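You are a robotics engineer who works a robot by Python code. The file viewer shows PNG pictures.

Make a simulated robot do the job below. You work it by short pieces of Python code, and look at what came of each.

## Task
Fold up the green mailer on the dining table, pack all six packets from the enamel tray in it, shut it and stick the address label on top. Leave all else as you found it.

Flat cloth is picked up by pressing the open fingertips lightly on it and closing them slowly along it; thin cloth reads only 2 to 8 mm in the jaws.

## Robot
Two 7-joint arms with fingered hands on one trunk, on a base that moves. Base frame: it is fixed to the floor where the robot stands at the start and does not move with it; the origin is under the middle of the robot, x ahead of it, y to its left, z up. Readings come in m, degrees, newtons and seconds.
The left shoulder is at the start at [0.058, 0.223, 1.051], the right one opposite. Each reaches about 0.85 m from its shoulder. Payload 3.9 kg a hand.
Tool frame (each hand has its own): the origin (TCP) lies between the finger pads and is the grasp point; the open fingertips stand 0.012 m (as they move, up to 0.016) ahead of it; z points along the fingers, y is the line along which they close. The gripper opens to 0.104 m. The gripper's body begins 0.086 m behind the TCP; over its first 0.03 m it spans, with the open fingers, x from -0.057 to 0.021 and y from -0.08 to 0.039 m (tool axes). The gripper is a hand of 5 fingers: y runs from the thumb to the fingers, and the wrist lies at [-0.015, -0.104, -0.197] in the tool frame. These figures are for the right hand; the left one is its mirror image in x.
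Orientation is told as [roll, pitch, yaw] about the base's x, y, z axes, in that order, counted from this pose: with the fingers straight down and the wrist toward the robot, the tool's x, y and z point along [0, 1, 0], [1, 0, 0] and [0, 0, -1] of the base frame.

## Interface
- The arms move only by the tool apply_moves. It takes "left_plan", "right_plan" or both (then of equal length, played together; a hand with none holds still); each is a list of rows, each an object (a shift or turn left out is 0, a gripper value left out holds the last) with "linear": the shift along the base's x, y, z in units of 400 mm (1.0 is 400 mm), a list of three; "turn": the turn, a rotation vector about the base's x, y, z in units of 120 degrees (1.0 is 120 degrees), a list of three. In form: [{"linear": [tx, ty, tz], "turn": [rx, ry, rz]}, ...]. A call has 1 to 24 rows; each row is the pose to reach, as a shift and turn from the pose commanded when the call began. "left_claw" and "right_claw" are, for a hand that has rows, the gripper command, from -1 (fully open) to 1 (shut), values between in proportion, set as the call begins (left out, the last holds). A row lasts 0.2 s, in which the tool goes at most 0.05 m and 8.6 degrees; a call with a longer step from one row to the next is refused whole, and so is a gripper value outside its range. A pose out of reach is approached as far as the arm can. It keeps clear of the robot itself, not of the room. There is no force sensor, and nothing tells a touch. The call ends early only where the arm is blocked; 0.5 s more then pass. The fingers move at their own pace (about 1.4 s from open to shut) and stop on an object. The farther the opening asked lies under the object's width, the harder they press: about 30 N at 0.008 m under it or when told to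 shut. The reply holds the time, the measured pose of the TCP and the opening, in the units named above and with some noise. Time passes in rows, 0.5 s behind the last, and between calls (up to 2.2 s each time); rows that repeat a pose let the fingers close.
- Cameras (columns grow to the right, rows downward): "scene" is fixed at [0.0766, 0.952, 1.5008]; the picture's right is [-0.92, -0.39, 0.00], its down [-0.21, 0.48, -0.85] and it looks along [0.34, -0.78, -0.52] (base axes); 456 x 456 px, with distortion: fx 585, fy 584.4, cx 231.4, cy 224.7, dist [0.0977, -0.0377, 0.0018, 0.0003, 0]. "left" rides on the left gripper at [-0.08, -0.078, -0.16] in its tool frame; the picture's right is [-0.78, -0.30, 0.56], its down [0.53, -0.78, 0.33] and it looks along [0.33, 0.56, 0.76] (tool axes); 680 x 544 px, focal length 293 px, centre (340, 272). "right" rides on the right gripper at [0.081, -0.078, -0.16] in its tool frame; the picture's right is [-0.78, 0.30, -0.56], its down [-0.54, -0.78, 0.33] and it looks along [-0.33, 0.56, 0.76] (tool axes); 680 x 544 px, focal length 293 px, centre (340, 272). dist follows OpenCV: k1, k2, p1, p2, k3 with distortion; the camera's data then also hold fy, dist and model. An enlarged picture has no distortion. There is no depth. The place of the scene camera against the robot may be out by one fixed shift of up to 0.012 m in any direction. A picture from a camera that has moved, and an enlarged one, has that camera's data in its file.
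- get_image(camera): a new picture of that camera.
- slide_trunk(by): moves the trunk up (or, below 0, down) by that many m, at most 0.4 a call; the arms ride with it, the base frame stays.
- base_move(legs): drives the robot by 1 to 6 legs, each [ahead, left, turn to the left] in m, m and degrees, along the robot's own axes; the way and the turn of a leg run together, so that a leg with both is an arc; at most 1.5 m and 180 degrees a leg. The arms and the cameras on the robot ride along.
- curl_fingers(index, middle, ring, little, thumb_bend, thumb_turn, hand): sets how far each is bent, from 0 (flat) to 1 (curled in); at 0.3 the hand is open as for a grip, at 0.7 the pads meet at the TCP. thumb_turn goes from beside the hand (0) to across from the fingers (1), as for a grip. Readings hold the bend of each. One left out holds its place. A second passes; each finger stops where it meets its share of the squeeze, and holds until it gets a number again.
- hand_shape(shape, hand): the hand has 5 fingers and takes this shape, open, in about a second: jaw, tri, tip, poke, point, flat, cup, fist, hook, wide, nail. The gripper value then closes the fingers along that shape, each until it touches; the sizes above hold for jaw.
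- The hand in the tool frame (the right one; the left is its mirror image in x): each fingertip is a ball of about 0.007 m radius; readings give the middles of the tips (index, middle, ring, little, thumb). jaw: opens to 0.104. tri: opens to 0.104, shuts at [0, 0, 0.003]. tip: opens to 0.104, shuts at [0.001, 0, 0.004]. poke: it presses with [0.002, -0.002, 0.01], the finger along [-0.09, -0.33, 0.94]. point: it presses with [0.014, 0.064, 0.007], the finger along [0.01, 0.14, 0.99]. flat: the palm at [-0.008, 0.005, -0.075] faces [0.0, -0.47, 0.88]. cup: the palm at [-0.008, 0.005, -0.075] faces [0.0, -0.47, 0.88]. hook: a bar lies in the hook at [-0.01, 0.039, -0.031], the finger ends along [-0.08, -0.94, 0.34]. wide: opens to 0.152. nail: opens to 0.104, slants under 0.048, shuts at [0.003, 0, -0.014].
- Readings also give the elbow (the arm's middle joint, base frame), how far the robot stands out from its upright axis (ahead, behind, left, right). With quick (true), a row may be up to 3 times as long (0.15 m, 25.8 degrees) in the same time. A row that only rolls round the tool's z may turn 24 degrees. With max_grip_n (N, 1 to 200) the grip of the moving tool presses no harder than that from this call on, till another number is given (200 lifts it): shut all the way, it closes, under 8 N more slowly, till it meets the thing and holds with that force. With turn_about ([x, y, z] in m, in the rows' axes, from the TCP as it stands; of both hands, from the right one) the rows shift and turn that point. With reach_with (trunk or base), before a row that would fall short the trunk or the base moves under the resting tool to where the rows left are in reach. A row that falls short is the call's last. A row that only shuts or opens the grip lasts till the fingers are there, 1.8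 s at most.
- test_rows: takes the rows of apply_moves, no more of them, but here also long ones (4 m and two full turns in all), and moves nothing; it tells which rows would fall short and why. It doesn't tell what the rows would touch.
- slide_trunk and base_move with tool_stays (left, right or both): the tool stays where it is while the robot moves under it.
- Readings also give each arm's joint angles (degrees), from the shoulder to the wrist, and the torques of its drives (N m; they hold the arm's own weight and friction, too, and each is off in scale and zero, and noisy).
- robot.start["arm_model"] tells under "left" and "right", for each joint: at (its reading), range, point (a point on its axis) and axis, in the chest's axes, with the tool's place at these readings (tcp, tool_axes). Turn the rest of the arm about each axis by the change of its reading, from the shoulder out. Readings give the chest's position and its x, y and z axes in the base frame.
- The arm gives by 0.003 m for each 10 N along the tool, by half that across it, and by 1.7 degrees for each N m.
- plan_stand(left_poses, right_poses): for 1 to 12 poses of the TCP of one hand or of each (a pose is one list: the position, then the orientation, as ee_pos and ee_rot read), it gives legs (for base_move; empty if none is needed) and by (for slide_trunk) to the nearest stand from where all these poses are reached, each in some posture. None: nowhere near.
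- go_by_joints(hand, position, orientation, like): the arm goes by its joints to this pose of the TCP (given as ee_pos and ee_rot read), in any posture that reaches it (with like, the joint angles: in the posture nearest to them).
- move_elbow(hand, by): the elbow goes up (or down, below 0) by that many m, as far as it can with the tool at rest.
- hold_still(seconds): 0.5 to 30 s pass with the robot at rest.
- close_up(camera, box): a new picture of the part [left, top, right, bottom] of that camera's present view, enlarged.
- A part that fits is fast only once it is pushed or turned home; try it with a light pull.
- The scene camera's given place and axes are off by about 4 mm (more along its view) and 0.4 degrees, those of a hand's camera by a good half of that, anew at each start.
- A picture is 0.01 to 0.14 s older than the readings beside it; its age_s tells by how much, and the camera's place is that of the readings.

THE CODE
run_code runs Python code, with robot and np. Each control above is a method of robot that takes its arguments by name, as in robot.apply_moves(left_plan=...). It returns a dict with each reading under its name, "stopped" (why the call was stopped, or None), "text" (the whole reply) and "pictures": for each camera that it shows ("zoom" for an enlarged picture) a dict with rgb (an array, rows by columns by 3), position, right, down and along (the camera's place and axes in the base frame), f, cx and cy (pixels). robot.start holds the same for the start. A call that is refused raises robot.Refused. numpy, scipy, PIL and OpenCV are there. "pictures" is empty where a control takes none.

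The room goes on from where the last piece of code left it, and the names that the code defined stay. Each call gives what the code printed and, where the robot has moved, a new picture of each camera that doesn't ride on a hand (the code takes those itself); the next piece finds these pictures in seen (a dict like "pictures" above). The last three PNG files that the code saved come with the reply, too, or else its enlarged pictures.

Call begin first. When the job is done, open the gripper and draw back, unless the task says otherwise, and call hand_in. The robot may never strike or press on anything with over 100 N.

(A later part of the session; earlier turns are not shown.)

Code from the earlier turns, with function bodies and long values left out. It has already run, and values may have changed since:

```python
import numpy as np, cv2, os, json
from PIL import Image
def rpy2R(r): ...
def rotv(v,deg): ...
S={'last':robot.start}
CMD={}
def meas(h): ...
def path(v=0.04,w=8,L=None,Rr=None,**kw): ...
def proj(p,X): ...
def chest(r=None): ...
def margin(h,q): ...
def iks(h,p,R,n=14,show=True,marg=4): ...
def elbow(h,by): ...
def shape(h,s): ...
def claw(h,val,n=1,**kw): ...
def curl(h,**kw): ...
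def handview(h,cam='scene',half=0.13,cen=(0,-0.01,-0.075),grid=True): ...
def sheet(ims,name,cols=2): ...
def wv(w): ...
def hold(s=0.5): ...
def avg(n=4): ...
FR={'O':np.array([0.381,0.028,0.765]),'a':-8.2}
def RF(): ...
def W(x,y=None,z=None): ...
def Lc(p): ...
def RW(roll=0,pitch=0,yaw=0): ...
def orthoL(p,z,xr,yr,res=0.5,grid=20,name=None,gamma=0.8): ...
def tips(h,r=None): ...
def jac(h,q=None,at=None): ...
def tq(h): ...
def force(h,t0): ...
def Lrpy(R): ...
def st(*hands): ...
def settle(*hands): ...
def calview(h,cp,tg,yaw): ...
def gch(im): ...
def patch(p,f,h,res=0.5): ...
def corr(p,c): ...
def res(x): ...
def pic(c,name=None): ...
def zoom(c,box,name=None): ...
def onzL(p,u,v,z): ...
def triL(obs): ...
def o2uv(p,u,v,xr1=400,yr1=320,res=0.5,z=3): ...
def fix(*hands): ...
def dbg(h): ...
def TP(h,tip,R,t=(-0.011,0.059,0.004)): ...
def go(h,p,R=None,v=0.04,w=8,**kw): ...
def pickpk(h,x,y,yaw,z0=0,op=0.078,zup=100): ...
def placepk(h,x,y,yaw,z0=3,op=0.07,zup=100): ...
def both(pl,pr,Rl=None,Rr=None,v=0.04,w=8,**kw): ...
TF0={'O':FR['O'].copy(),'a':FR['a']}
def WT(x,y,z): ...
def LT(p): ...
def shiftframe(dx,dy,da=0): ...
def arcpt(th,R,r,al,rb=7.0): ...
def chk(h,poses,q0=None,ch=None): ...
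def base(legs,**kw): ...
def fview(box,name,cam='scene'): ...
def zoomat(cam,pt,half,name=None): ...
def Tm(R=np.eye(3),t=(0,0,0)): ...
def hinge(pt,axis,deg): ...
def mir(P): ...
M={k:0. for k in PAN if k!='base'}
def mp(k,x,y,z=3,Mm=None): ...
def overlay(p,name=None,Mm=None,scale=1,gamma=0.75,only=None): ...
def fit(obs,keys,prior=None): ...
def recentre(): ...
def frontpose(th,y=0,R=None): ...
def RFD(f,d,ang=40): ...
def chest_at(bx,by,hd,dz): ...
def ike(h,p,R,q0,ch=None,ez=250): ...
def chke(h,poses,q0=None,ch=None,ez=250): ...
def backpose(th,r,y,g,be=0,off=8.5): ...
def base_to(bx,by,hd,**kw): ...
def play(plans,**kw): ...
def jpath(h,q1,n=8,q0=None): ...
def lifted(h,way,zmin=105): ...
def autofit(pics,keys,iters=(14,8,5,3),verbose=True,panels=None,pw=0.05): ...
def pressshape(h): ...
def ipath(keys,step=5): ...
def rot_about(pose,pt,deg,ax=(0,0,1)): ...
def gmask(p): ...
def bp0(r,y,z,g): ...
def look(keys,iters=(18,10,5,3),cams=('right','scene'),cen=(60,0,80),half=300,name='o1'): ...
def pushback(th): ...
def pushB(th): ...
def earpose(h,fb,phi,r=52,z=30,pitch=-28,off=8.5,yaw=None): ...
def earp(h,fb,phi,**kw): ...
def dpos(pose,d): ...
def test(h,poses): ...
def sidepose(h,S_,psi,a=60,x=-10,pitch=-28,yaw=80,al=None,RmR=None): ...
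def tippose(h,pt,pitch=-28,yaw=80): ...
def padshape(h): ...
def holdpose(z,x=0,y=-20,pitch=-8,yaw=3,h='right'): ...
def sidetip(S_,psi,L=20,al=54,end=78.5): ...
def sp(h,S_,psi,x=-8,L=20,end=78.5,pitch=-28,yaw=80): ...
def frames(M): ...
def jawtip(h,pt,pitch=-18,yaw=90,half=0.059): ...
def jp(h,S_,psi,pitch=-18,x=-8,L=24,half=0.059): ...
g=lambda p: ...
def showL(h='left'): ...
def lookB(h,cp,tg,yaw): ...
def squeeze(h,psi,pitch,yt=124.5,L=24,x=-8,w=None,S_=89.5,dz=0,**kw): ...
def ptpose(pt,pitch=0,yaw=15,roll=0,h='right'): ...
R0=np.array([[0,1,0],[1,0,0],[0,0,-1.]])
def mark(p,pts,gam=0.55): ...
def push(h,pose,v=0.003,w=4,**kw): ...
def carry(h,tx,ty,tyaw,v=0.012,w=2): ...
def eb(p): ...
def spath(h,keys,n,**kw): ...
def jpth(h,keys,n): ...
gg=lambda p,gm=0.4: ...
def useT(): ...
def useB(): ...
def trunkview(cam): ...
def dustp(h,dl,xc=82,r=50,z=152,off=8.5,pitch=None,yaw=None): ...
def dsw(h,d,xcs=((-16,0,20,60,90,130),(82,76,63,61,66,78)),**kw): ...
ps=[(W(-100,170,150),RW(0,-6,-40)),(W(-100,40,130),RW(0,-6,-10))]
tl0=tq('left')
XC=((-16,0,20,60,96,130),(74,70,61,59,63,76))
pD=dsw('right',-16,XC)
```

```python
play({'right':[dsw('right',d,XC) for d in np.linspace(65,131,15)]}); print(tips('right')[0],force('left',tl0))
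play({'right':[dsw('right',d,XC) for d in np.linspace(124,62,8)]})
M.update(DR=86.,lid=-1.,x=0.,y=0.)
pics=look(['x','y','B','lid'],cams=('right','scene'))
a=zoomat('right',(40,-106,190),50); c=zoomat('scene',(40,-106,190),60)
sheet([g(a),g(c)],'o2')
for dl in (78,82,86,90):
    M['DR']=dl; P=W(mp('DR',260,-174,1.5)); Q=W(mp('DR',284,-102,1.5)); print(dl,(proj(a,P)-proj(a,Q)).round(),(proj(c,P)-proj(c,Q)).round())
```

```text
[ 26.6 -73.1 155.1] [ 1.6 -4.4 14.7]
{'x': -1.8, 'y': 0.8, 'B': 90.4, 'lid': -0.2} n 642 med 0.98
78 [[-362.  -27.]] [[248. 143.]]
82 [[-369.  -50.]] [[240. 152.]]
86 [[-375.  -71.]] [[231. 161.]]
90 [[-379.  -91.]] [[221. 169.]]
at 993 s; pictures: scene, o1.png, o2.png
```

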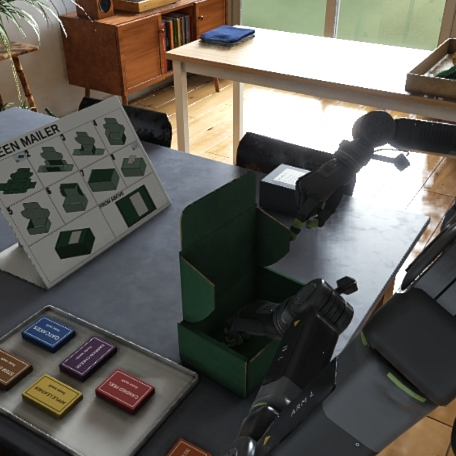

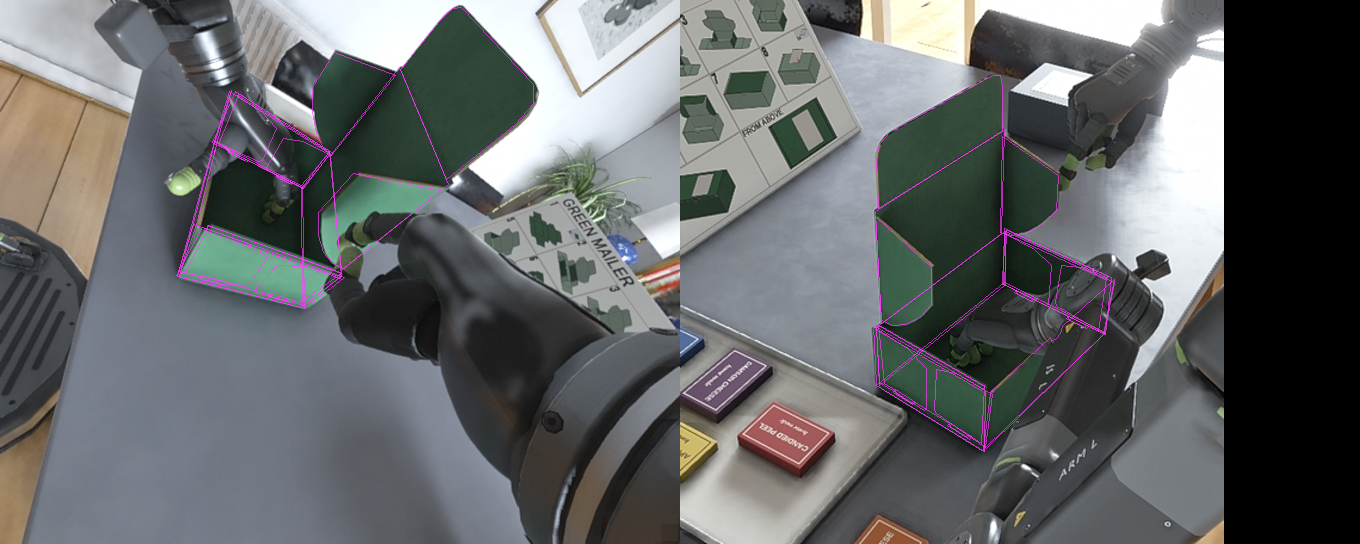

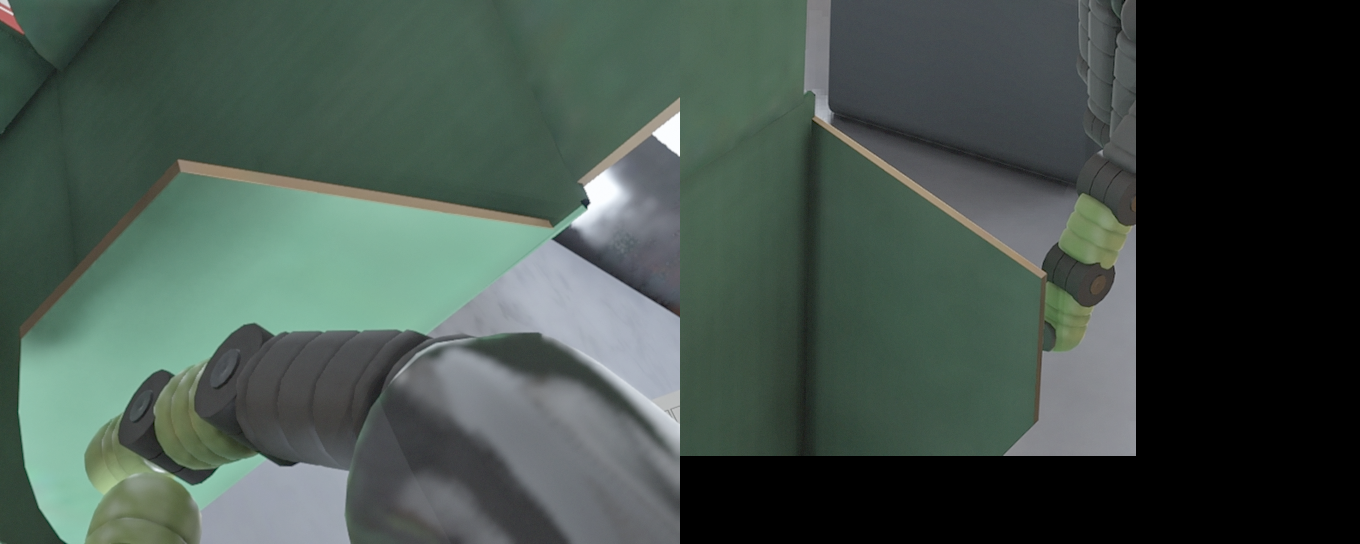

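```python
play({'right':[dsw('right',d,XC) for d in list(np.linspace(72,128,9))+[131,133.5]]})
play({'right':[dsw('right',d,XC) for d in np.linspace(125,62,8)]}); M['DR']=87.
path(Rr=[(W(-30,-250,170),RW(0,-10,65))],L=[dpos(CMD['left'],(0,0,14))],v=0.02)
path(L=[dpos(CMD['left'],(-10,0,100))],v=0.025)
base_to(-450,0,0,tool_stays='both')
path(L=[(W(-70,30,125),RW(0,0,-10))],v=0.03)
shape('right','fist'); shape('left','tri'); print(S['last']['left_fingertips'])
claw('left',wv(0.068),n=3); print(S['last']['left_fingertips'],S['last']['left_bend'])
pics=look(['x','y','yaw','B','lid'],cams=('right','left'))
```

```text
base [-0.0706, 0.325, -15.9] None chest [-472.8   -0.5  433.6]
[[-0.008, 0.0572, 0.0028], [0.0089, 0.0571, 0.0044], [0.0248, -0.0081, -0.0495], [0.0367, -0.0096, -0.0576], [-0.0099, -0.062, 0.0006]]
[[-0.0079, 0.0407, 0.0045], [0.0091, 0.0414, 0.0041], [0.0253, -0.007, -0.0548], [0.0356, -0.009, -0.062], [-0.0004, -0.0417, 0.0027]] [0.44, 0.44, 0.95, 0.96, 0.43, 0.99]
{'x': -1.1, 'y': 1.5, 'yaw': 0.4, 'B': 91.7, 'lid': -2.0} n 587 med 0.94
at 1007 s; pictures: scene, o1.png
```

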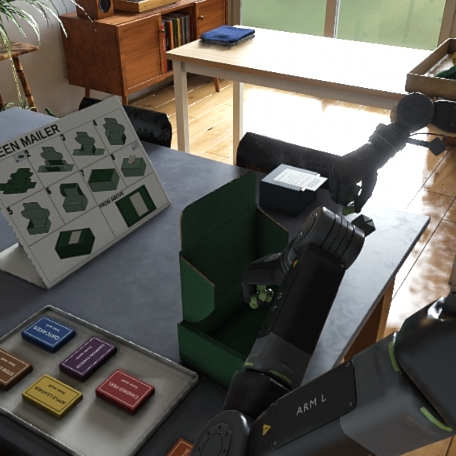

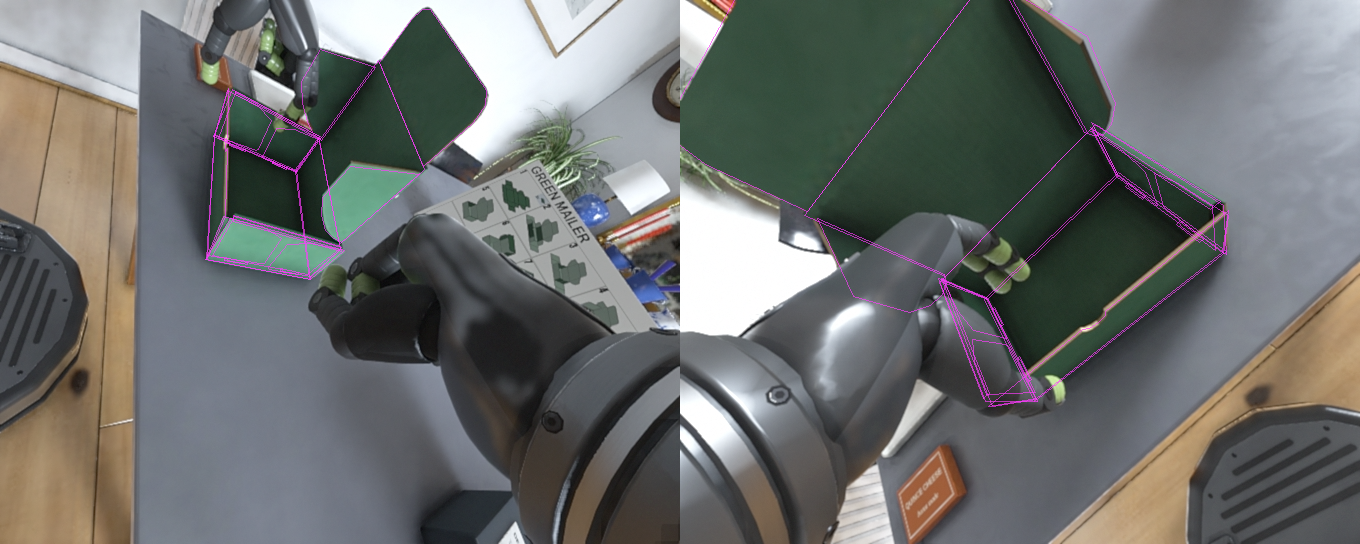

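```python
M.update(B=90.5,lid=-0.5); recentre(); BOX=dict(O=FR['O'].copy(),a=FR['a'])
def BW(p): return BOX['O']+rotv([0,0,1],BOX['a'])@np.array(p,float)/1000
def BR(r=0,p=0,y=0): return rotv([0,0,1],BOX['a'])@rpy2R([r,p,y])
def TR(r=0,p=0,y=0): return rotv([0,0,1],TF0['a'])@rpy2R([r,p,y])
def hoverview(x,y,ztop,h='left',name='o1'):
    useT(); a=zoomat(h,(x,y,ztop),75); o=orthoL(a,ztop,(x-70,x+70),(y-70,y+70),0.25,grid=10); sheet([o,g(pic(h))],name); print('cam',Lc(a['position'])); useB()
ps=[(BW((-80,100,125)),BR(0,0,-10)),(BW((-80,200,120)),BR(0,0,-5)),(WT(-86,456,85),TR(0,0,0))]
chk('left',ps)
path(L=ps,v=0.04,left_claw=wv(0.08)); fix('left'); st('left')
hoverview(-86,456,15)
```

```text
frame in table coords [-42.4 170.6   0. ] -7.238320228121651
   [-80. 100. 125.] [ 33.  34. -52. 133.  19. -96.  54.] 11 0.0 elbow [-272.9  394.6  200.6]
   [-80. 200. 120.] [ 22.  50. -38. 136.  26. -86.  52.] 8 0.0 elbow [-339.8  469.1  232.8]
   [-79.2 277.6  85. ] [ 10.  60. -31. 132.  23. -76.  61.] 12 0.0 elbow [-387.1  504.2  265.1]
L tcp [-78.2 276.1  84.5] rpy [0.  0.  7.1] err [ 1.  -1.5 -0.5] w 0.0804 bend [0.39, 0.39, 0.95, 0.96, 0.39, 0.99] q [ 16  64 -39 132  23 -74  66]
cam [-161.6  375.4  241.4]
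at 1010 s; pictures: scene, o1.png
```

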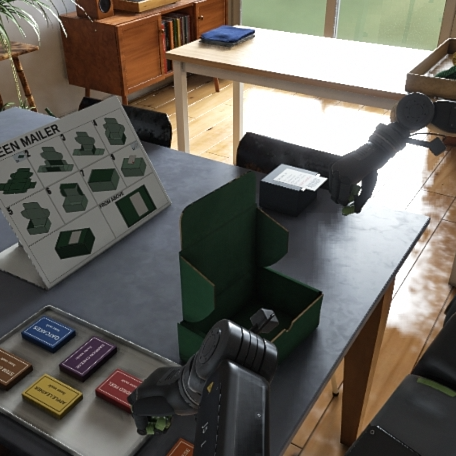

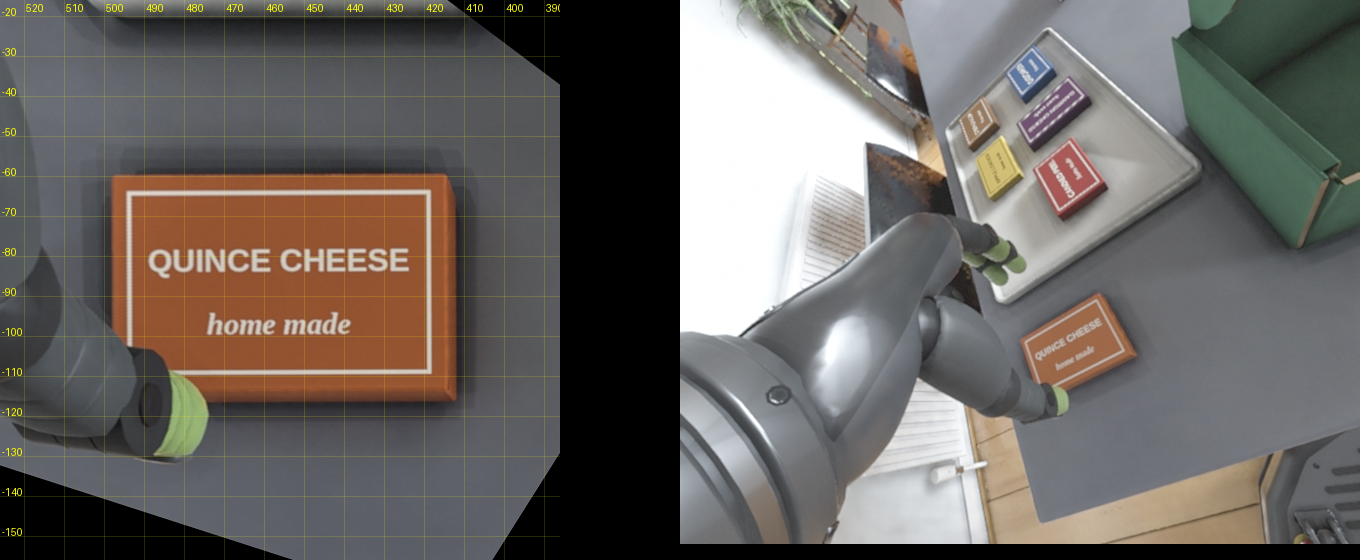

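```python
def pickT(x,y,yaw,z0,doff=0,op=0.076,R=None,zup=85):
    "left hand; doff: TCP shift along the packet's long axis (tool x)"
    useT(); R=RW(0,0,yaw) if R is None else R; d=rotv([0,0,1],yaw)@[0,doff-0.5,0]; x+=d[0]; y+=d[1]
    go('left',(x,y,z0+40),R,v=0.02,left_claw=wv(op)); fix('left')
    go('left',(x,y,z0+14),v=0.008); print('at',Lc(meas('left')[0]),'tips',tips('left')[[0,1,4]].tolist())
    claw('left',1,n=3,max_grip_n=12); hold(0.5); w_=S['last']['left_width']; print('w',w_,tips('left')[[0,1,4]].tolist())
    go('left',(x,y,z0+30),v=0.008); go('left',(x,y,zup),v=0.025); print('w',S['last']['left_width']); useB(); return w_
def tobox(y,x=-4,z=113,R=None):
    useB(); R=BR() if R is None else R
    path(L=[(BW((-80,200,z)),R),(BW((-80,90,z)),R),(BW((-60,y,z)),R),(BW((x,y,z)),R)],v=0.035); fix('left'); st('left')
def putB(x,y,z0,op=0.068):
    useB(); go('left',(x,y,z0+28),v=0.015); fix('left'); t0=tq('left'); print('at',Lc(meas('left')[0]))
    go('left',(x,y,z0+14),v=0.005); print('down',Lc(meas('left')[0]),force('left',t0))
    claw('left',wv(op),n=3); go('left',(x,y,z0+45),v=0.01); go('left',(x-10,y,113),v=0.025)
pickT(-86.5,456.3,0,0,doff=-9)
tobox(36)
pics=look([],cams=('right','scene','left'))
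```

```text
at [-86.7 447.4  13.6] tips [[-41.1, 439.8, 9.9], [-41.7, 456.5, 9.8], [-133.1, 446.8, 10.5]]
w 0.0481 [[-56.5, 438.2, 8.9], [-56.7, 455.2, 9.5], [-121.7, 446.4, 10.3]]
w 0.0481
L tcp [ -2.1  35.8 112.1] rpy [ 0.2 -0.1 -0.3] err [ 1.9 -0.2 -0.9] w 0.0478 bend [0.52, 0.52, 1.0, 1.0, 0.52, 1.0] q [ 41  18 -56 112  12 -98  59]
at 1021 s; pictures: scene, o1.png
```

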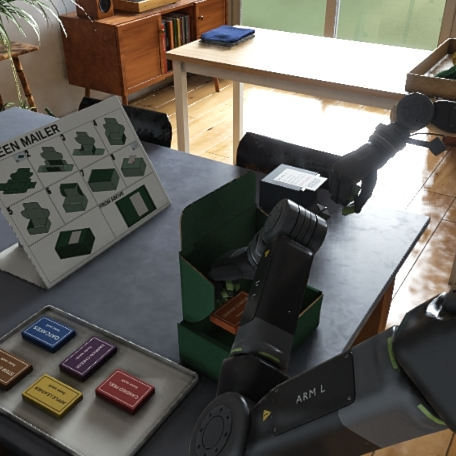

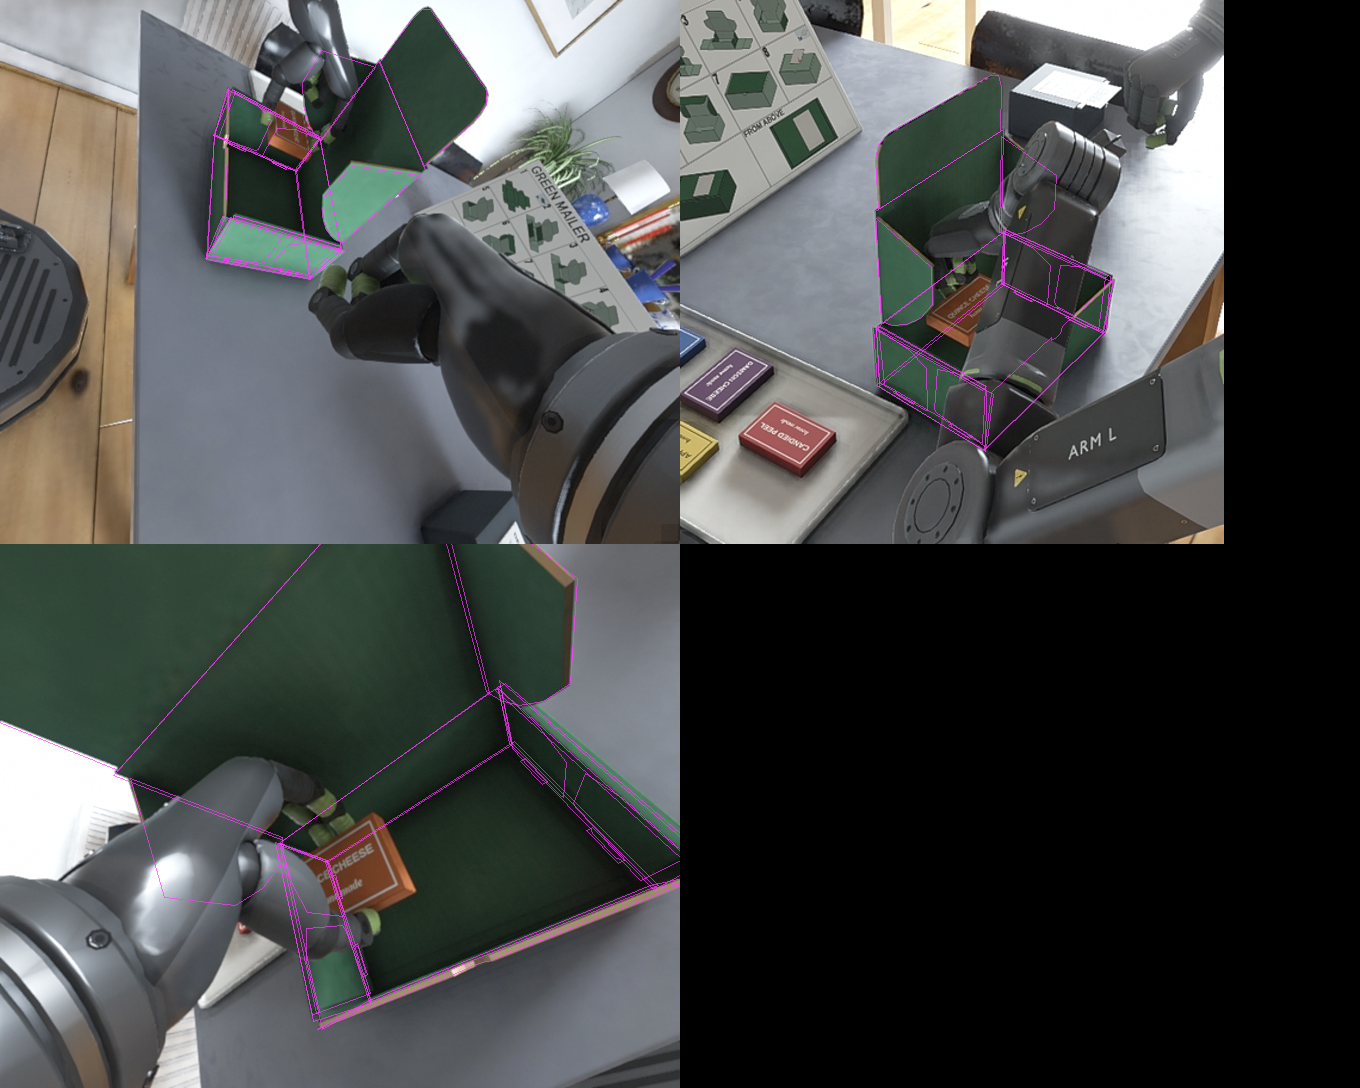

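```python
putB(-4,36,3)
a=zoomat('right',(0,30,20),110); Image.fromarray(g(a)).save('o2.png')
def frombox(x,y,yaw,z=85,R=None):
    useB(); yy=Lc(CMD['left'][0])[1]
    ps=[(BW((-65,yy,115)),BR()),(BW((-80,90,115)),BR()),(BW((-80,200,115)),BR()),(WT(-10,410,110),TR(0,0,yaw/2)),(WT(x,y,z),TR(0,0,yaw) if R is None else R)]
    path(L=ps,v=0.04,left_claw=wv(0.076)); fix('left'); st('left')
frombox(70,386,-90)
hoverview(70,386,18)
```

```text
at [-4.7 37.  30. ]
down [-4.4 36.1 16.2] [-2.   0.8  2.9]
L tcp [ 85.6 227.7  85.5] rpy [ -0.3  -0.2 -82.9] err [ 1.2 -0.2  0.5] w 0.0747 bend [0.41, 0.41, 0.95, 0.96, 0.42, 0.99] q [ 54  37 -48  66  91 -78 -68]
cam [ -6.  465.8 242.3]
at 1033 s; pictures: scene, o2.png, o1.png
```

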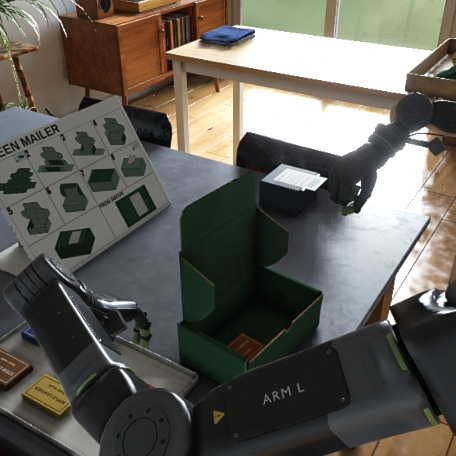

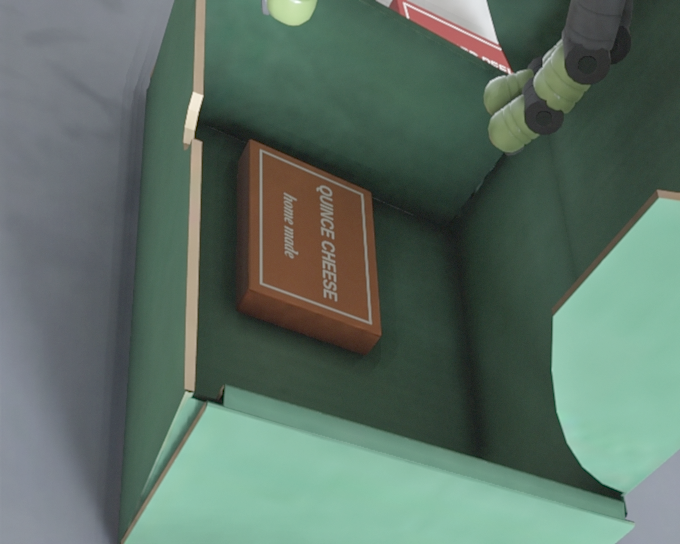

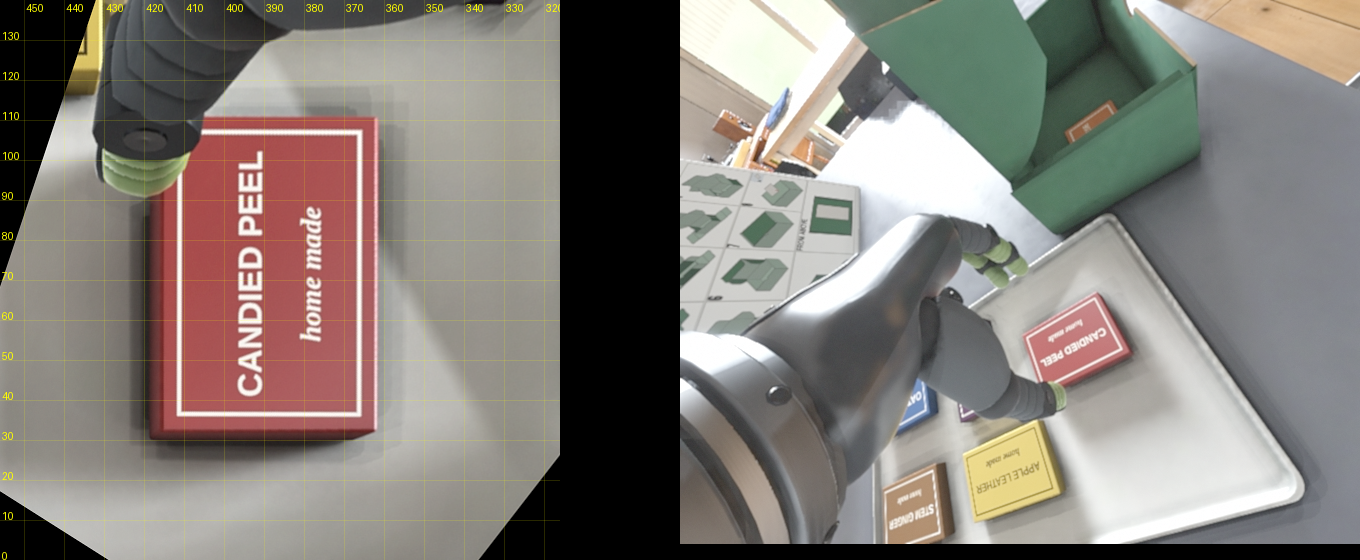

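```python
def viatray(yaw): path(L=[(WT(-10,410,112),TR(0,0,yaw/2))],v=0.035)
w_=pickT(71.7,388.3,-90.3,3,doff=0)
assert 0.04<w_<0.06
viatray(-90); tobox(-45); putB(-4,-45,3)
a=zoomat('right',(0,0,20),110); Image.fromarray(g(a)).save('o2.png')
frombox(176,362,0)
hoverview(176,362,18)
```

```text
at [ 72.4 386.9  17.6] tips [[63.2, 342.9, 13.3], [80.2, 341.2, 13.9], [72.7, 433.1, 14.5]]
w 0.0488 [[63.4, 356.0, 13.3], [81.0, 355.8, 14.4], [72.8, 421.0, 14.4]]
w 0.0488
L tcp [ -4.9 -45.8 115.1] rpy [ 0.1 -0.1  0. ] err [-0.9 -0.8  2.1] w 0.0486 bend [0.51, 0.51, 1.0, 1.0, 0.52, 1.0] q [  44    6  -62  103    8 -100   63]
at [ -2.5 -46.   32.3]
down [ -2.3 -44.6  17.7] [-0.6  0.1  0.9]
L tcp [193.6 219.   86.2] rpy [-0.1 -0.1  7.2] err [1.1 1.6 1.2] w 0.0762 bend [0.41, 0.41, 0.95, 0.96, 0.41, 0.99] q [ 53  26 -47  70  27 -68  39]
cam [ 98.6 283.  243. ]
at 1058 s; pictures: scene, o2.png, o1.png
```

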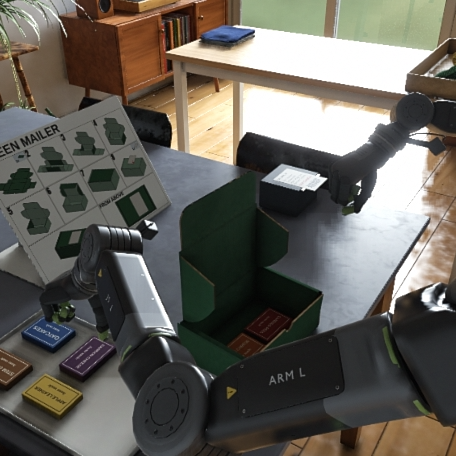

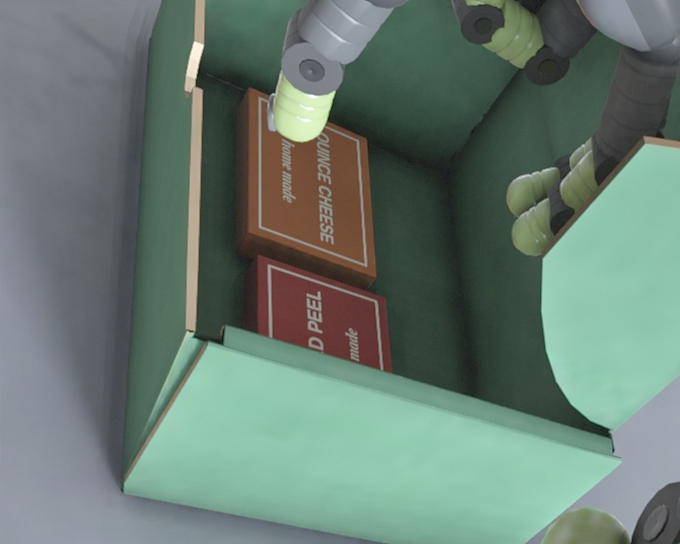

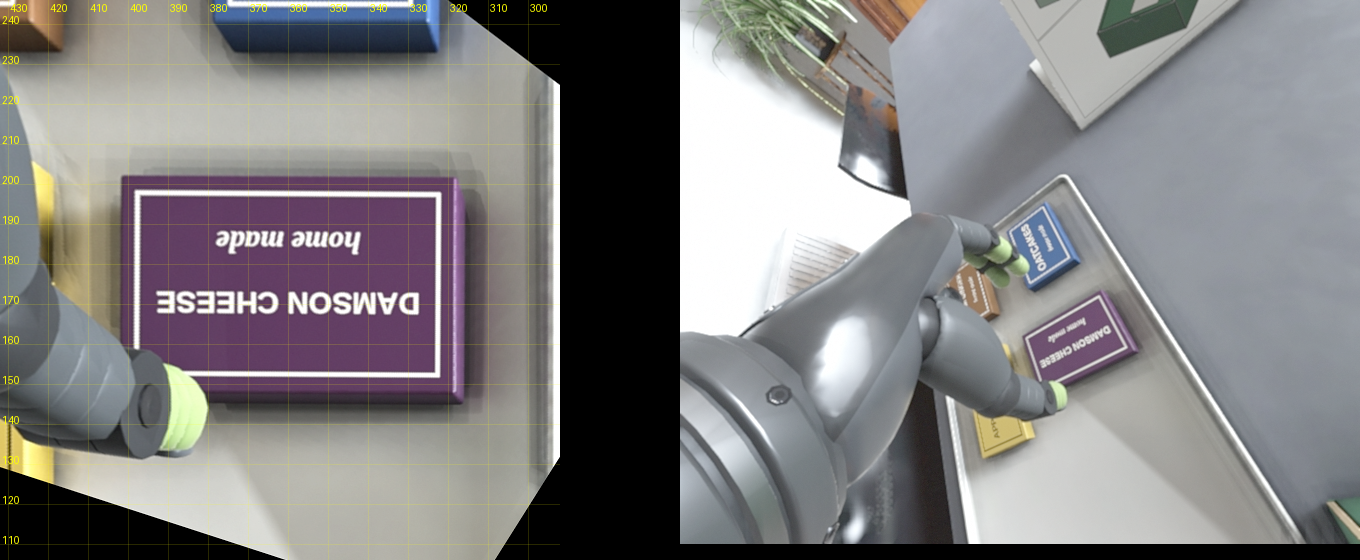

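```python
w_=pickT(175,359.8,-0.3,3,doff=-9,op=0.074)
assert 0.04<w_<0.06
path(L=[(WT(160,415,112),TR(0,0,0))],v=0.035); viatray(0); tobox(36); putB(-4,36,18)
a=zoomat('right',(0,0,20),110); Image.fromarray(g(a)).save('o2.png')
chk('left',[(WT(165,453,85),TR(0,0,-90)),(WT(165,453,17),TR(0,0,-90))])
chk('left',[(WT(165,453,85),TR(0,-15,0)@R0.T@rpy2R([0,0,-90])),(WT(165,453,17),TR(0,-15,0)@R0.T@rpy2R([0,0,-90]))])
```

```text
at [173.6 351.3  16.1] tips [[217.5, 342.1, 12.1], [217.0, 359.1, 12.0], [128.8, 352.3, 12.8]]
w 0.0486 [[204.7, 342.9, 12.2], [203.4, 359.4, 12.7], [140.0, 351.4, 13.7]]
w 0.0483
L tcp [ -2.6  35.8 111.7] rpy [-0.4  0.1  0.1] err [ 1.4 -0.2 -1.3] w 0.048 bend [0.52, 0.52, 1.0, 1.0, 0.5, 1.0] q [ 42  19 -57 112  13 -98  60]
at [-5.1 33.7 47.2]
down [-4.2 35.7 34.5] [-3.8  1.2  5.2]
   [170.2 306.3  85. ] [  75.   19.  -43.    7.   84.  -83. -103.] 5 0.0121 elbow [-126.6  319.3  356.1]
   [170.2 306.3  17. ] [  68.   19.  -39.    7.   82.  -76. -106.] 5 0.025 elbow [-135.6  315.8  323.5]
   [170.2 306.3  85. ] [ 59.  31. -38.  43.  84. -75. -94.] 40 0.0 elbow [-181.3  384.3  291.9]
   [170.2 306.3  17. ] [  59.   25.  -37.   27.   85.  -70. -106.] 25 0.0 elbow [-169.2  353.6  282.9]
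at 1079 s; pictures: scene, o2.png
```

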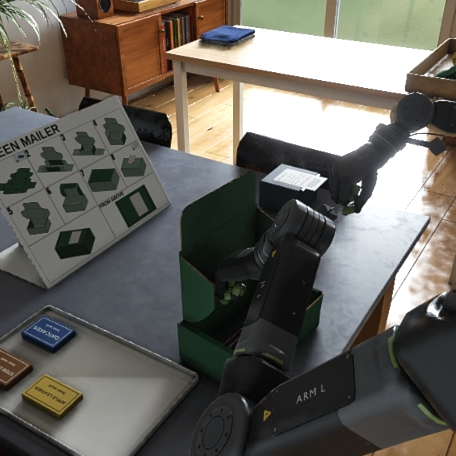

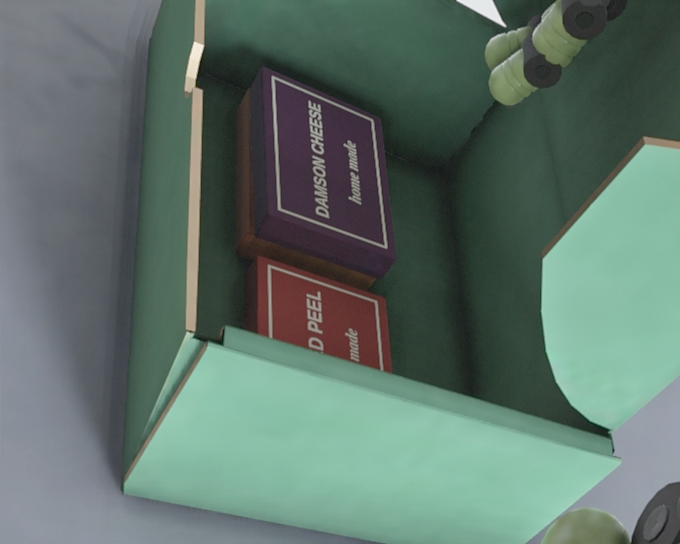

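```python
def outbox():
    useB(); yy=Lc(CMD['left'][0])[1]
    ps=[(BW((-65,yy,115)),BR()),(BW((-80,90,115)),BR()),(BW((-80,200,115)),BR()),(WT(-10,410,110),TR(0,0,-40)),(WT(80,430,110),TR(0,0,-70))]
    path(L=ps,v=0.04,left_claw=wv(0.07))
def nearstand():
    useT(); base_to(-365,160,-15,tool_stays='both'); useB()
def farstand():
    useB(); base_to(-450,0,0,tool_stays='both')
outbox(); nearstand(); st()
print(LT(np.array(S['last']['left_elbow'])),LT(np.array(S['last']['right_elbow'])))
RT=lambda t,yaw=-90: rotv([0,0,1],TF0['a'])@rotv([0,1,0],-t)@rpy2R([0,0,yaw])
chk('left',[(WT(165,453,85),RT(0)),(WT(165,453,17),RT(0)),(WT(282,453,85),RT(15)),(WT(282,453,17),RT(15)),(WT(282,353,17),RT(15))])
path(L=[(WT(165,453,85),RT(0))],v=0.03); fix('left')
hoverview(165,453,18)
```

```text
base [0.0411, 0.2361, -23.1] None chest [-384.5  164.6  432.6]
L tcp [ 88.8 272.2 111.5] rpy [  0.3  -0.1 -63. ] err [0. 0. 0.] w 0.0704 bend [0.43, 0.43, 0.95, 0.96, 0.43, 0.99] q [ 20  88 -40 108 111 -42 -52]
R tcp [ -32.8 -249.6  170.4] rpy [ -0.  -10.2  64.5] err [0. 0. 0.] w 0.0961 bend [1.0, 1.0, 1.0, 1.0, 0.85, 0.84] q [ 26  70 -37 134  87 -51 -24]
[-185.4  679.8  415.3] [-418.5 -374.1  326.9]
   [170.2 306.3  85. ] [ 41.  65. -44.  74. 108. -75. -80.] 40 0.0 elbow [-126.8  443.   322.8]
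   [170.2 306.3  17. ] [ 37.  59. -45.  66. 107. -71. -88.] 44 0.0 elbow [-120.1  425.9  294.1]
   [286.3 321.   85. ] [ 53.  52. -45.  51. 102. -71. -97.] 44 0.0 elbow [-63.4 392.2 310.2]
   [286.3 321.   17. ] [  51.   45.  -44.   39.  102.  -68. -108.] 37 0.0 elbow [-51.6 365.2 286.5]
   [298.9 221.8  17. ] [ 50.  42. -48.  51.  97. -61. -92.] 49 0.0 elbow [-46.1 347.7 273. ]
cam [ 88.1 530.9 243.3]
at 1090 s; pictures: scene, o1.png
```

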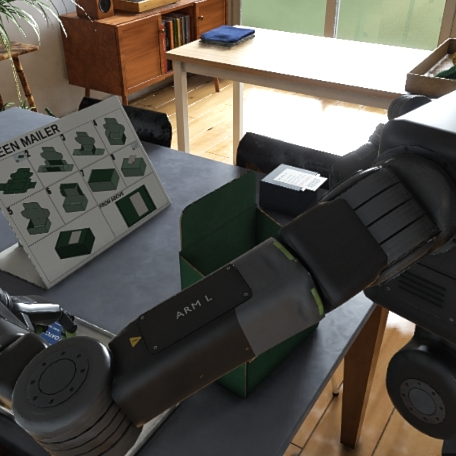

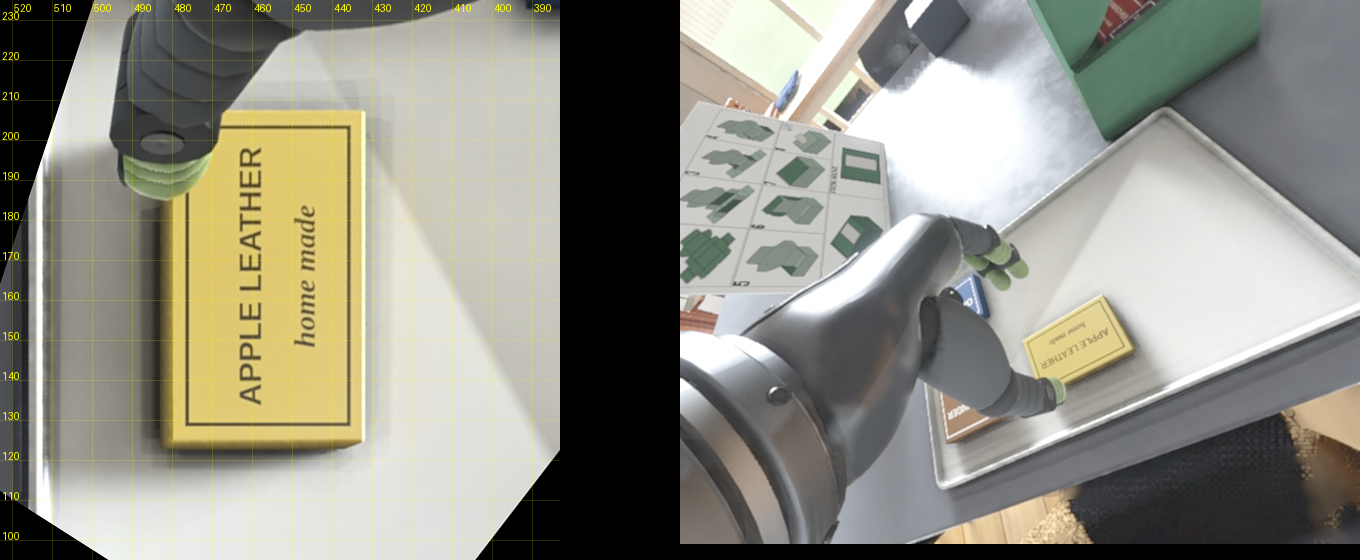

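```python
w_=pickT(166.5,455,-90,1.5,doff=0,op=0.068)
assert 0.035<w_<0.06
path(L=[(WT(100,430,112),TR(0,0,-75))],v=0.035); st('left')
farstand(); st('left')
viatray(-90); tobox(-45)
pics=look(['x','y','yaw'],cams=('right','left'))
```

```text
at [164.8 454.2  15.7] tips [[156.8, 413.6, 11.6], [172.9, 413.4, 12.0], [165.0, 495.5, 12.0]]
w 0.0427 [[156.9, 425.8, 12.2], [173.9, 426.7, 11.8], [164.0, 486.4, 12.5]]
w 0.0429
L tcp [110.8 273.6 111.8] rpy [  0.1  -0.1 -67.8] err [ 2.2 -1.6 -0.2] w 0.0427 bend [0.54, 0.54, 1.0, 1.0, 0.54, 1.0] q [ 23  81 -36 102 110 -53 -57]
base [-0.0712, 0.3225, -15.6] None chest [-469.9    0.2  434.1]
L tcp [110.9 273.9 111.3] rpy [  0.3   0.3 -67.6] err [0. 0. 0.] w 0.0425 bend [0.54, 0.54, 1.0, 1.0, 0.54, 1.0] q [ 56  41 -46  66  89 -74 -58]
L tcp [ -4.  -46.3 111.5] rpy [-0.2 -0.3 -0.1] err [ 0.  -1.3 -1.5] w 0.0422 bend [0.54, 0.54, 1.0, 1.0, 0.54, 1.0] q [  44    6  -61  103    8 -100   63]
{'x': -1.7, 'y': -2.2, 'yaw': -0.4} n 595 med 0.99
at 1110 s; pictures: scene, o1.png
```

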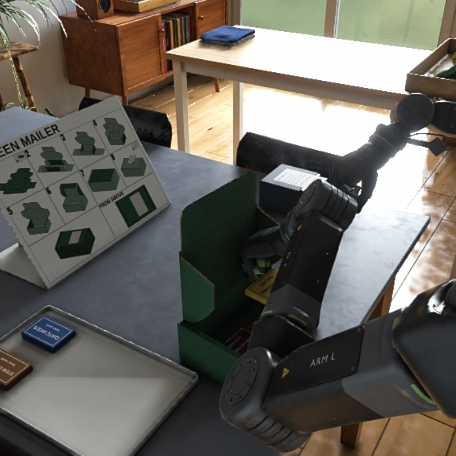

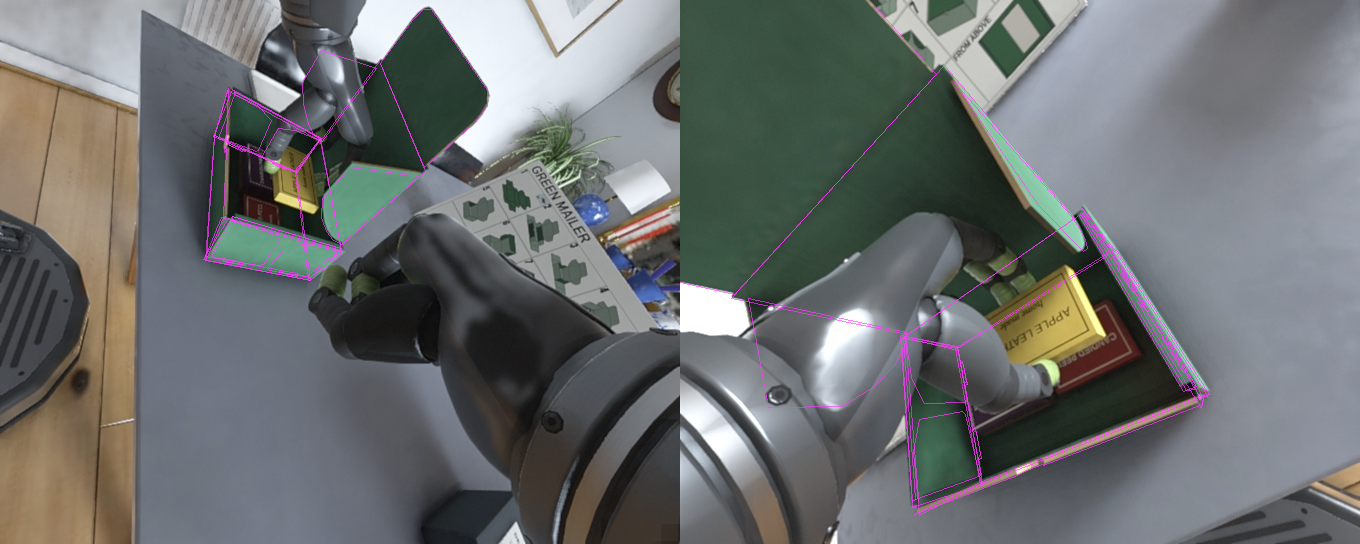

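```python
def putG(x,y,zexp,op=0.066):
    useB(); go('left',(x,y,zexp+16),v=0.015); fix('left'); go('left',(x,y,zexp+7),v=0.005); t0=tq('left')
    for z in (zexp+3,zexp+0.5,zexp-2,zexp-4.5):
        go('left',(x,y,z),v=0.005); F=force('left',t0); print(z,Lc(meas('left')[0]),F)
        if F[2]>2.8: break
    claw('left',wv(op),n=3); go('left',(x,y,zexp+30),v=0.01); go('left',(x-10,y,115),v=0.025)
putG(-5,-47,32,op=0.064)
a=zoomat('right',(0,0,20),110); Image.fromarray(g(a)).save('o2.png')
outbox(); nearstand()
path(L=[(WT(180,445,100),RT(8)),(WT(282,453,80),RT(15))],v=0.03); fix('left'); st('left')
hoverview(282,453,18)
```

```text
35 [ -5.9 -48.2  37.2] [-1.   0.1  1. ]
32.5 [ -5.7 -48.   34. ] [-0.6  0.   1. ]
30 [ -6.4 -48.5  31.6] [ 0.7  0.1 -0.9]
27.5 [ -7.6 -49.6  29.2] [-0.8  0.2  1.3]
base [0.0484, 0.2331, -22.8] None chest [-382.5  162.4  432.3]
L tcp [284.6 320.9  79.8] rpy [ 14.9   0.2 -82.6] err [-1.7 -0.1 -0.2] w 0.0709 bend [0.43, 0.43, 0.95, 0.96, 0.43, 0.99] q [ 50  50 -37  51  96 -74 -97]
cam [165.7 530.5 213.3]
at 1131 s; pictures: scene, o2.png, o1.png
```

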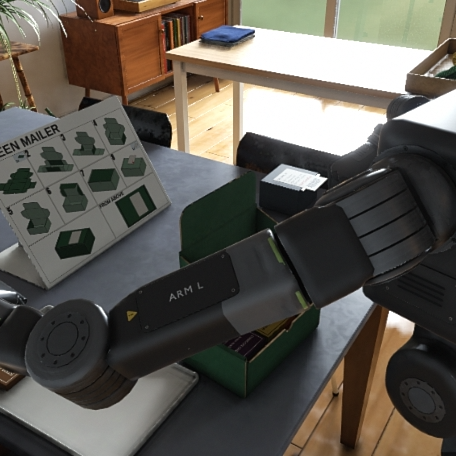

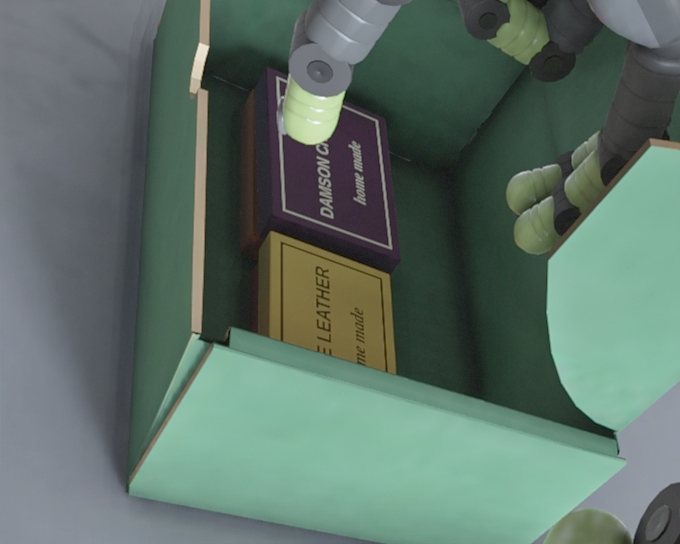

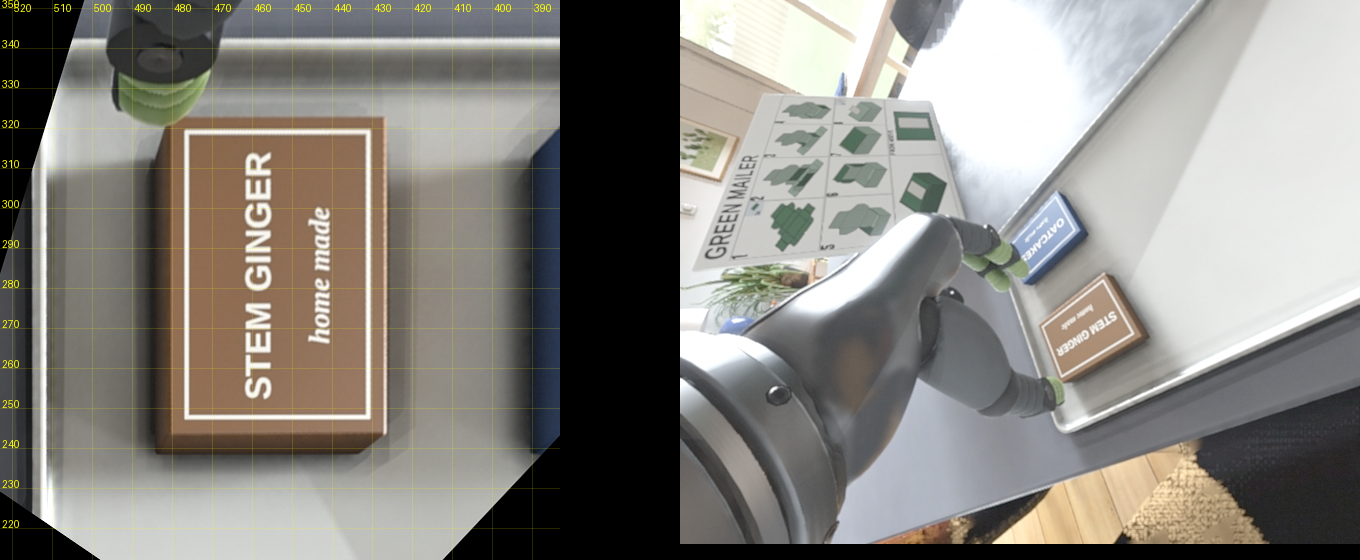

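```python
chk('left',[(WT(275,453,16),RT(10))])
w_=pickT(284,453,-90,2,doff=0,op=0.070,R=RT(10)) if False else None
# grip 6 mm nearer than the middle: that is the side of the index finger
w_=pickT(284,453,-90,2,doff=-6,op=0.070,R=RT(10))
assert 0.04<w_<0.06
def RB(t): return rotv([0,0,1],BOX['a'])@rotv([0,0,1],90)@rotv([0,1,0],-t)@rpy2R([0,0,-90])
def RTy(t,yaw): return rotv([0,0,1],TF0['a']+yaw+90)@rotv([0,1,0],-t)@rpy2R([0,0,-90])
path(L=[(WT(100,430,112),RTy(10,-75))],v=0.035); st('left')
farstand()
path(L=[(WT(-10,410,112),RTy(10,-45))],v=0.035); tobox(38,R=RB(10))
pics=look(['x','y','yaw'],cams=('right','left'))
```

```text
[279.3 320.1  16. ] [  53.   42.  -39.   33.   95.  -75. -106.] 31 0.0 elbow [-38.5 349.6 285.6]
at [277.9 450.9  16.3] tips [[269.7, 409.2, 9.8], [287.8, 408.8, 14.0], [278.6, 494.0, 12.9]]
w 0.0544 [[271.5, 416.5, 11.8], [288.1, 416.5, 15.5], [279.0, 485.7, 13.9]]
w 0.0482
L tcp [109.  272.8 108.6] rpy [ 10.1  -0.1 -68.3] err [ 0.3 -2.5 -3.4] w 0.0476 bend [0.53, 0.53, 1.0, 1.0, 0.51, 1.0] q [ 16  87 -36 110 105 -38 -57]
base [-0.0724, 0.323, -15.3] None chest [-472.9    0.4  432.4]
L tcp [ -2.7  37.7 112.1] rpy [10.1 -0.1  0.2] err [ 1.3 -0.3 -0.9] w 0.0481 bend [0.53, 0.53, 1.0, 1.0, 0.51, 1.0] q [  41   12  -57  108    4 -106   52]
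{'x': -1.3, 'y': -2.0, 'yaw': -0.3} n 438 med 0.81
at 1151 s; pictures: scene, o1.png
```

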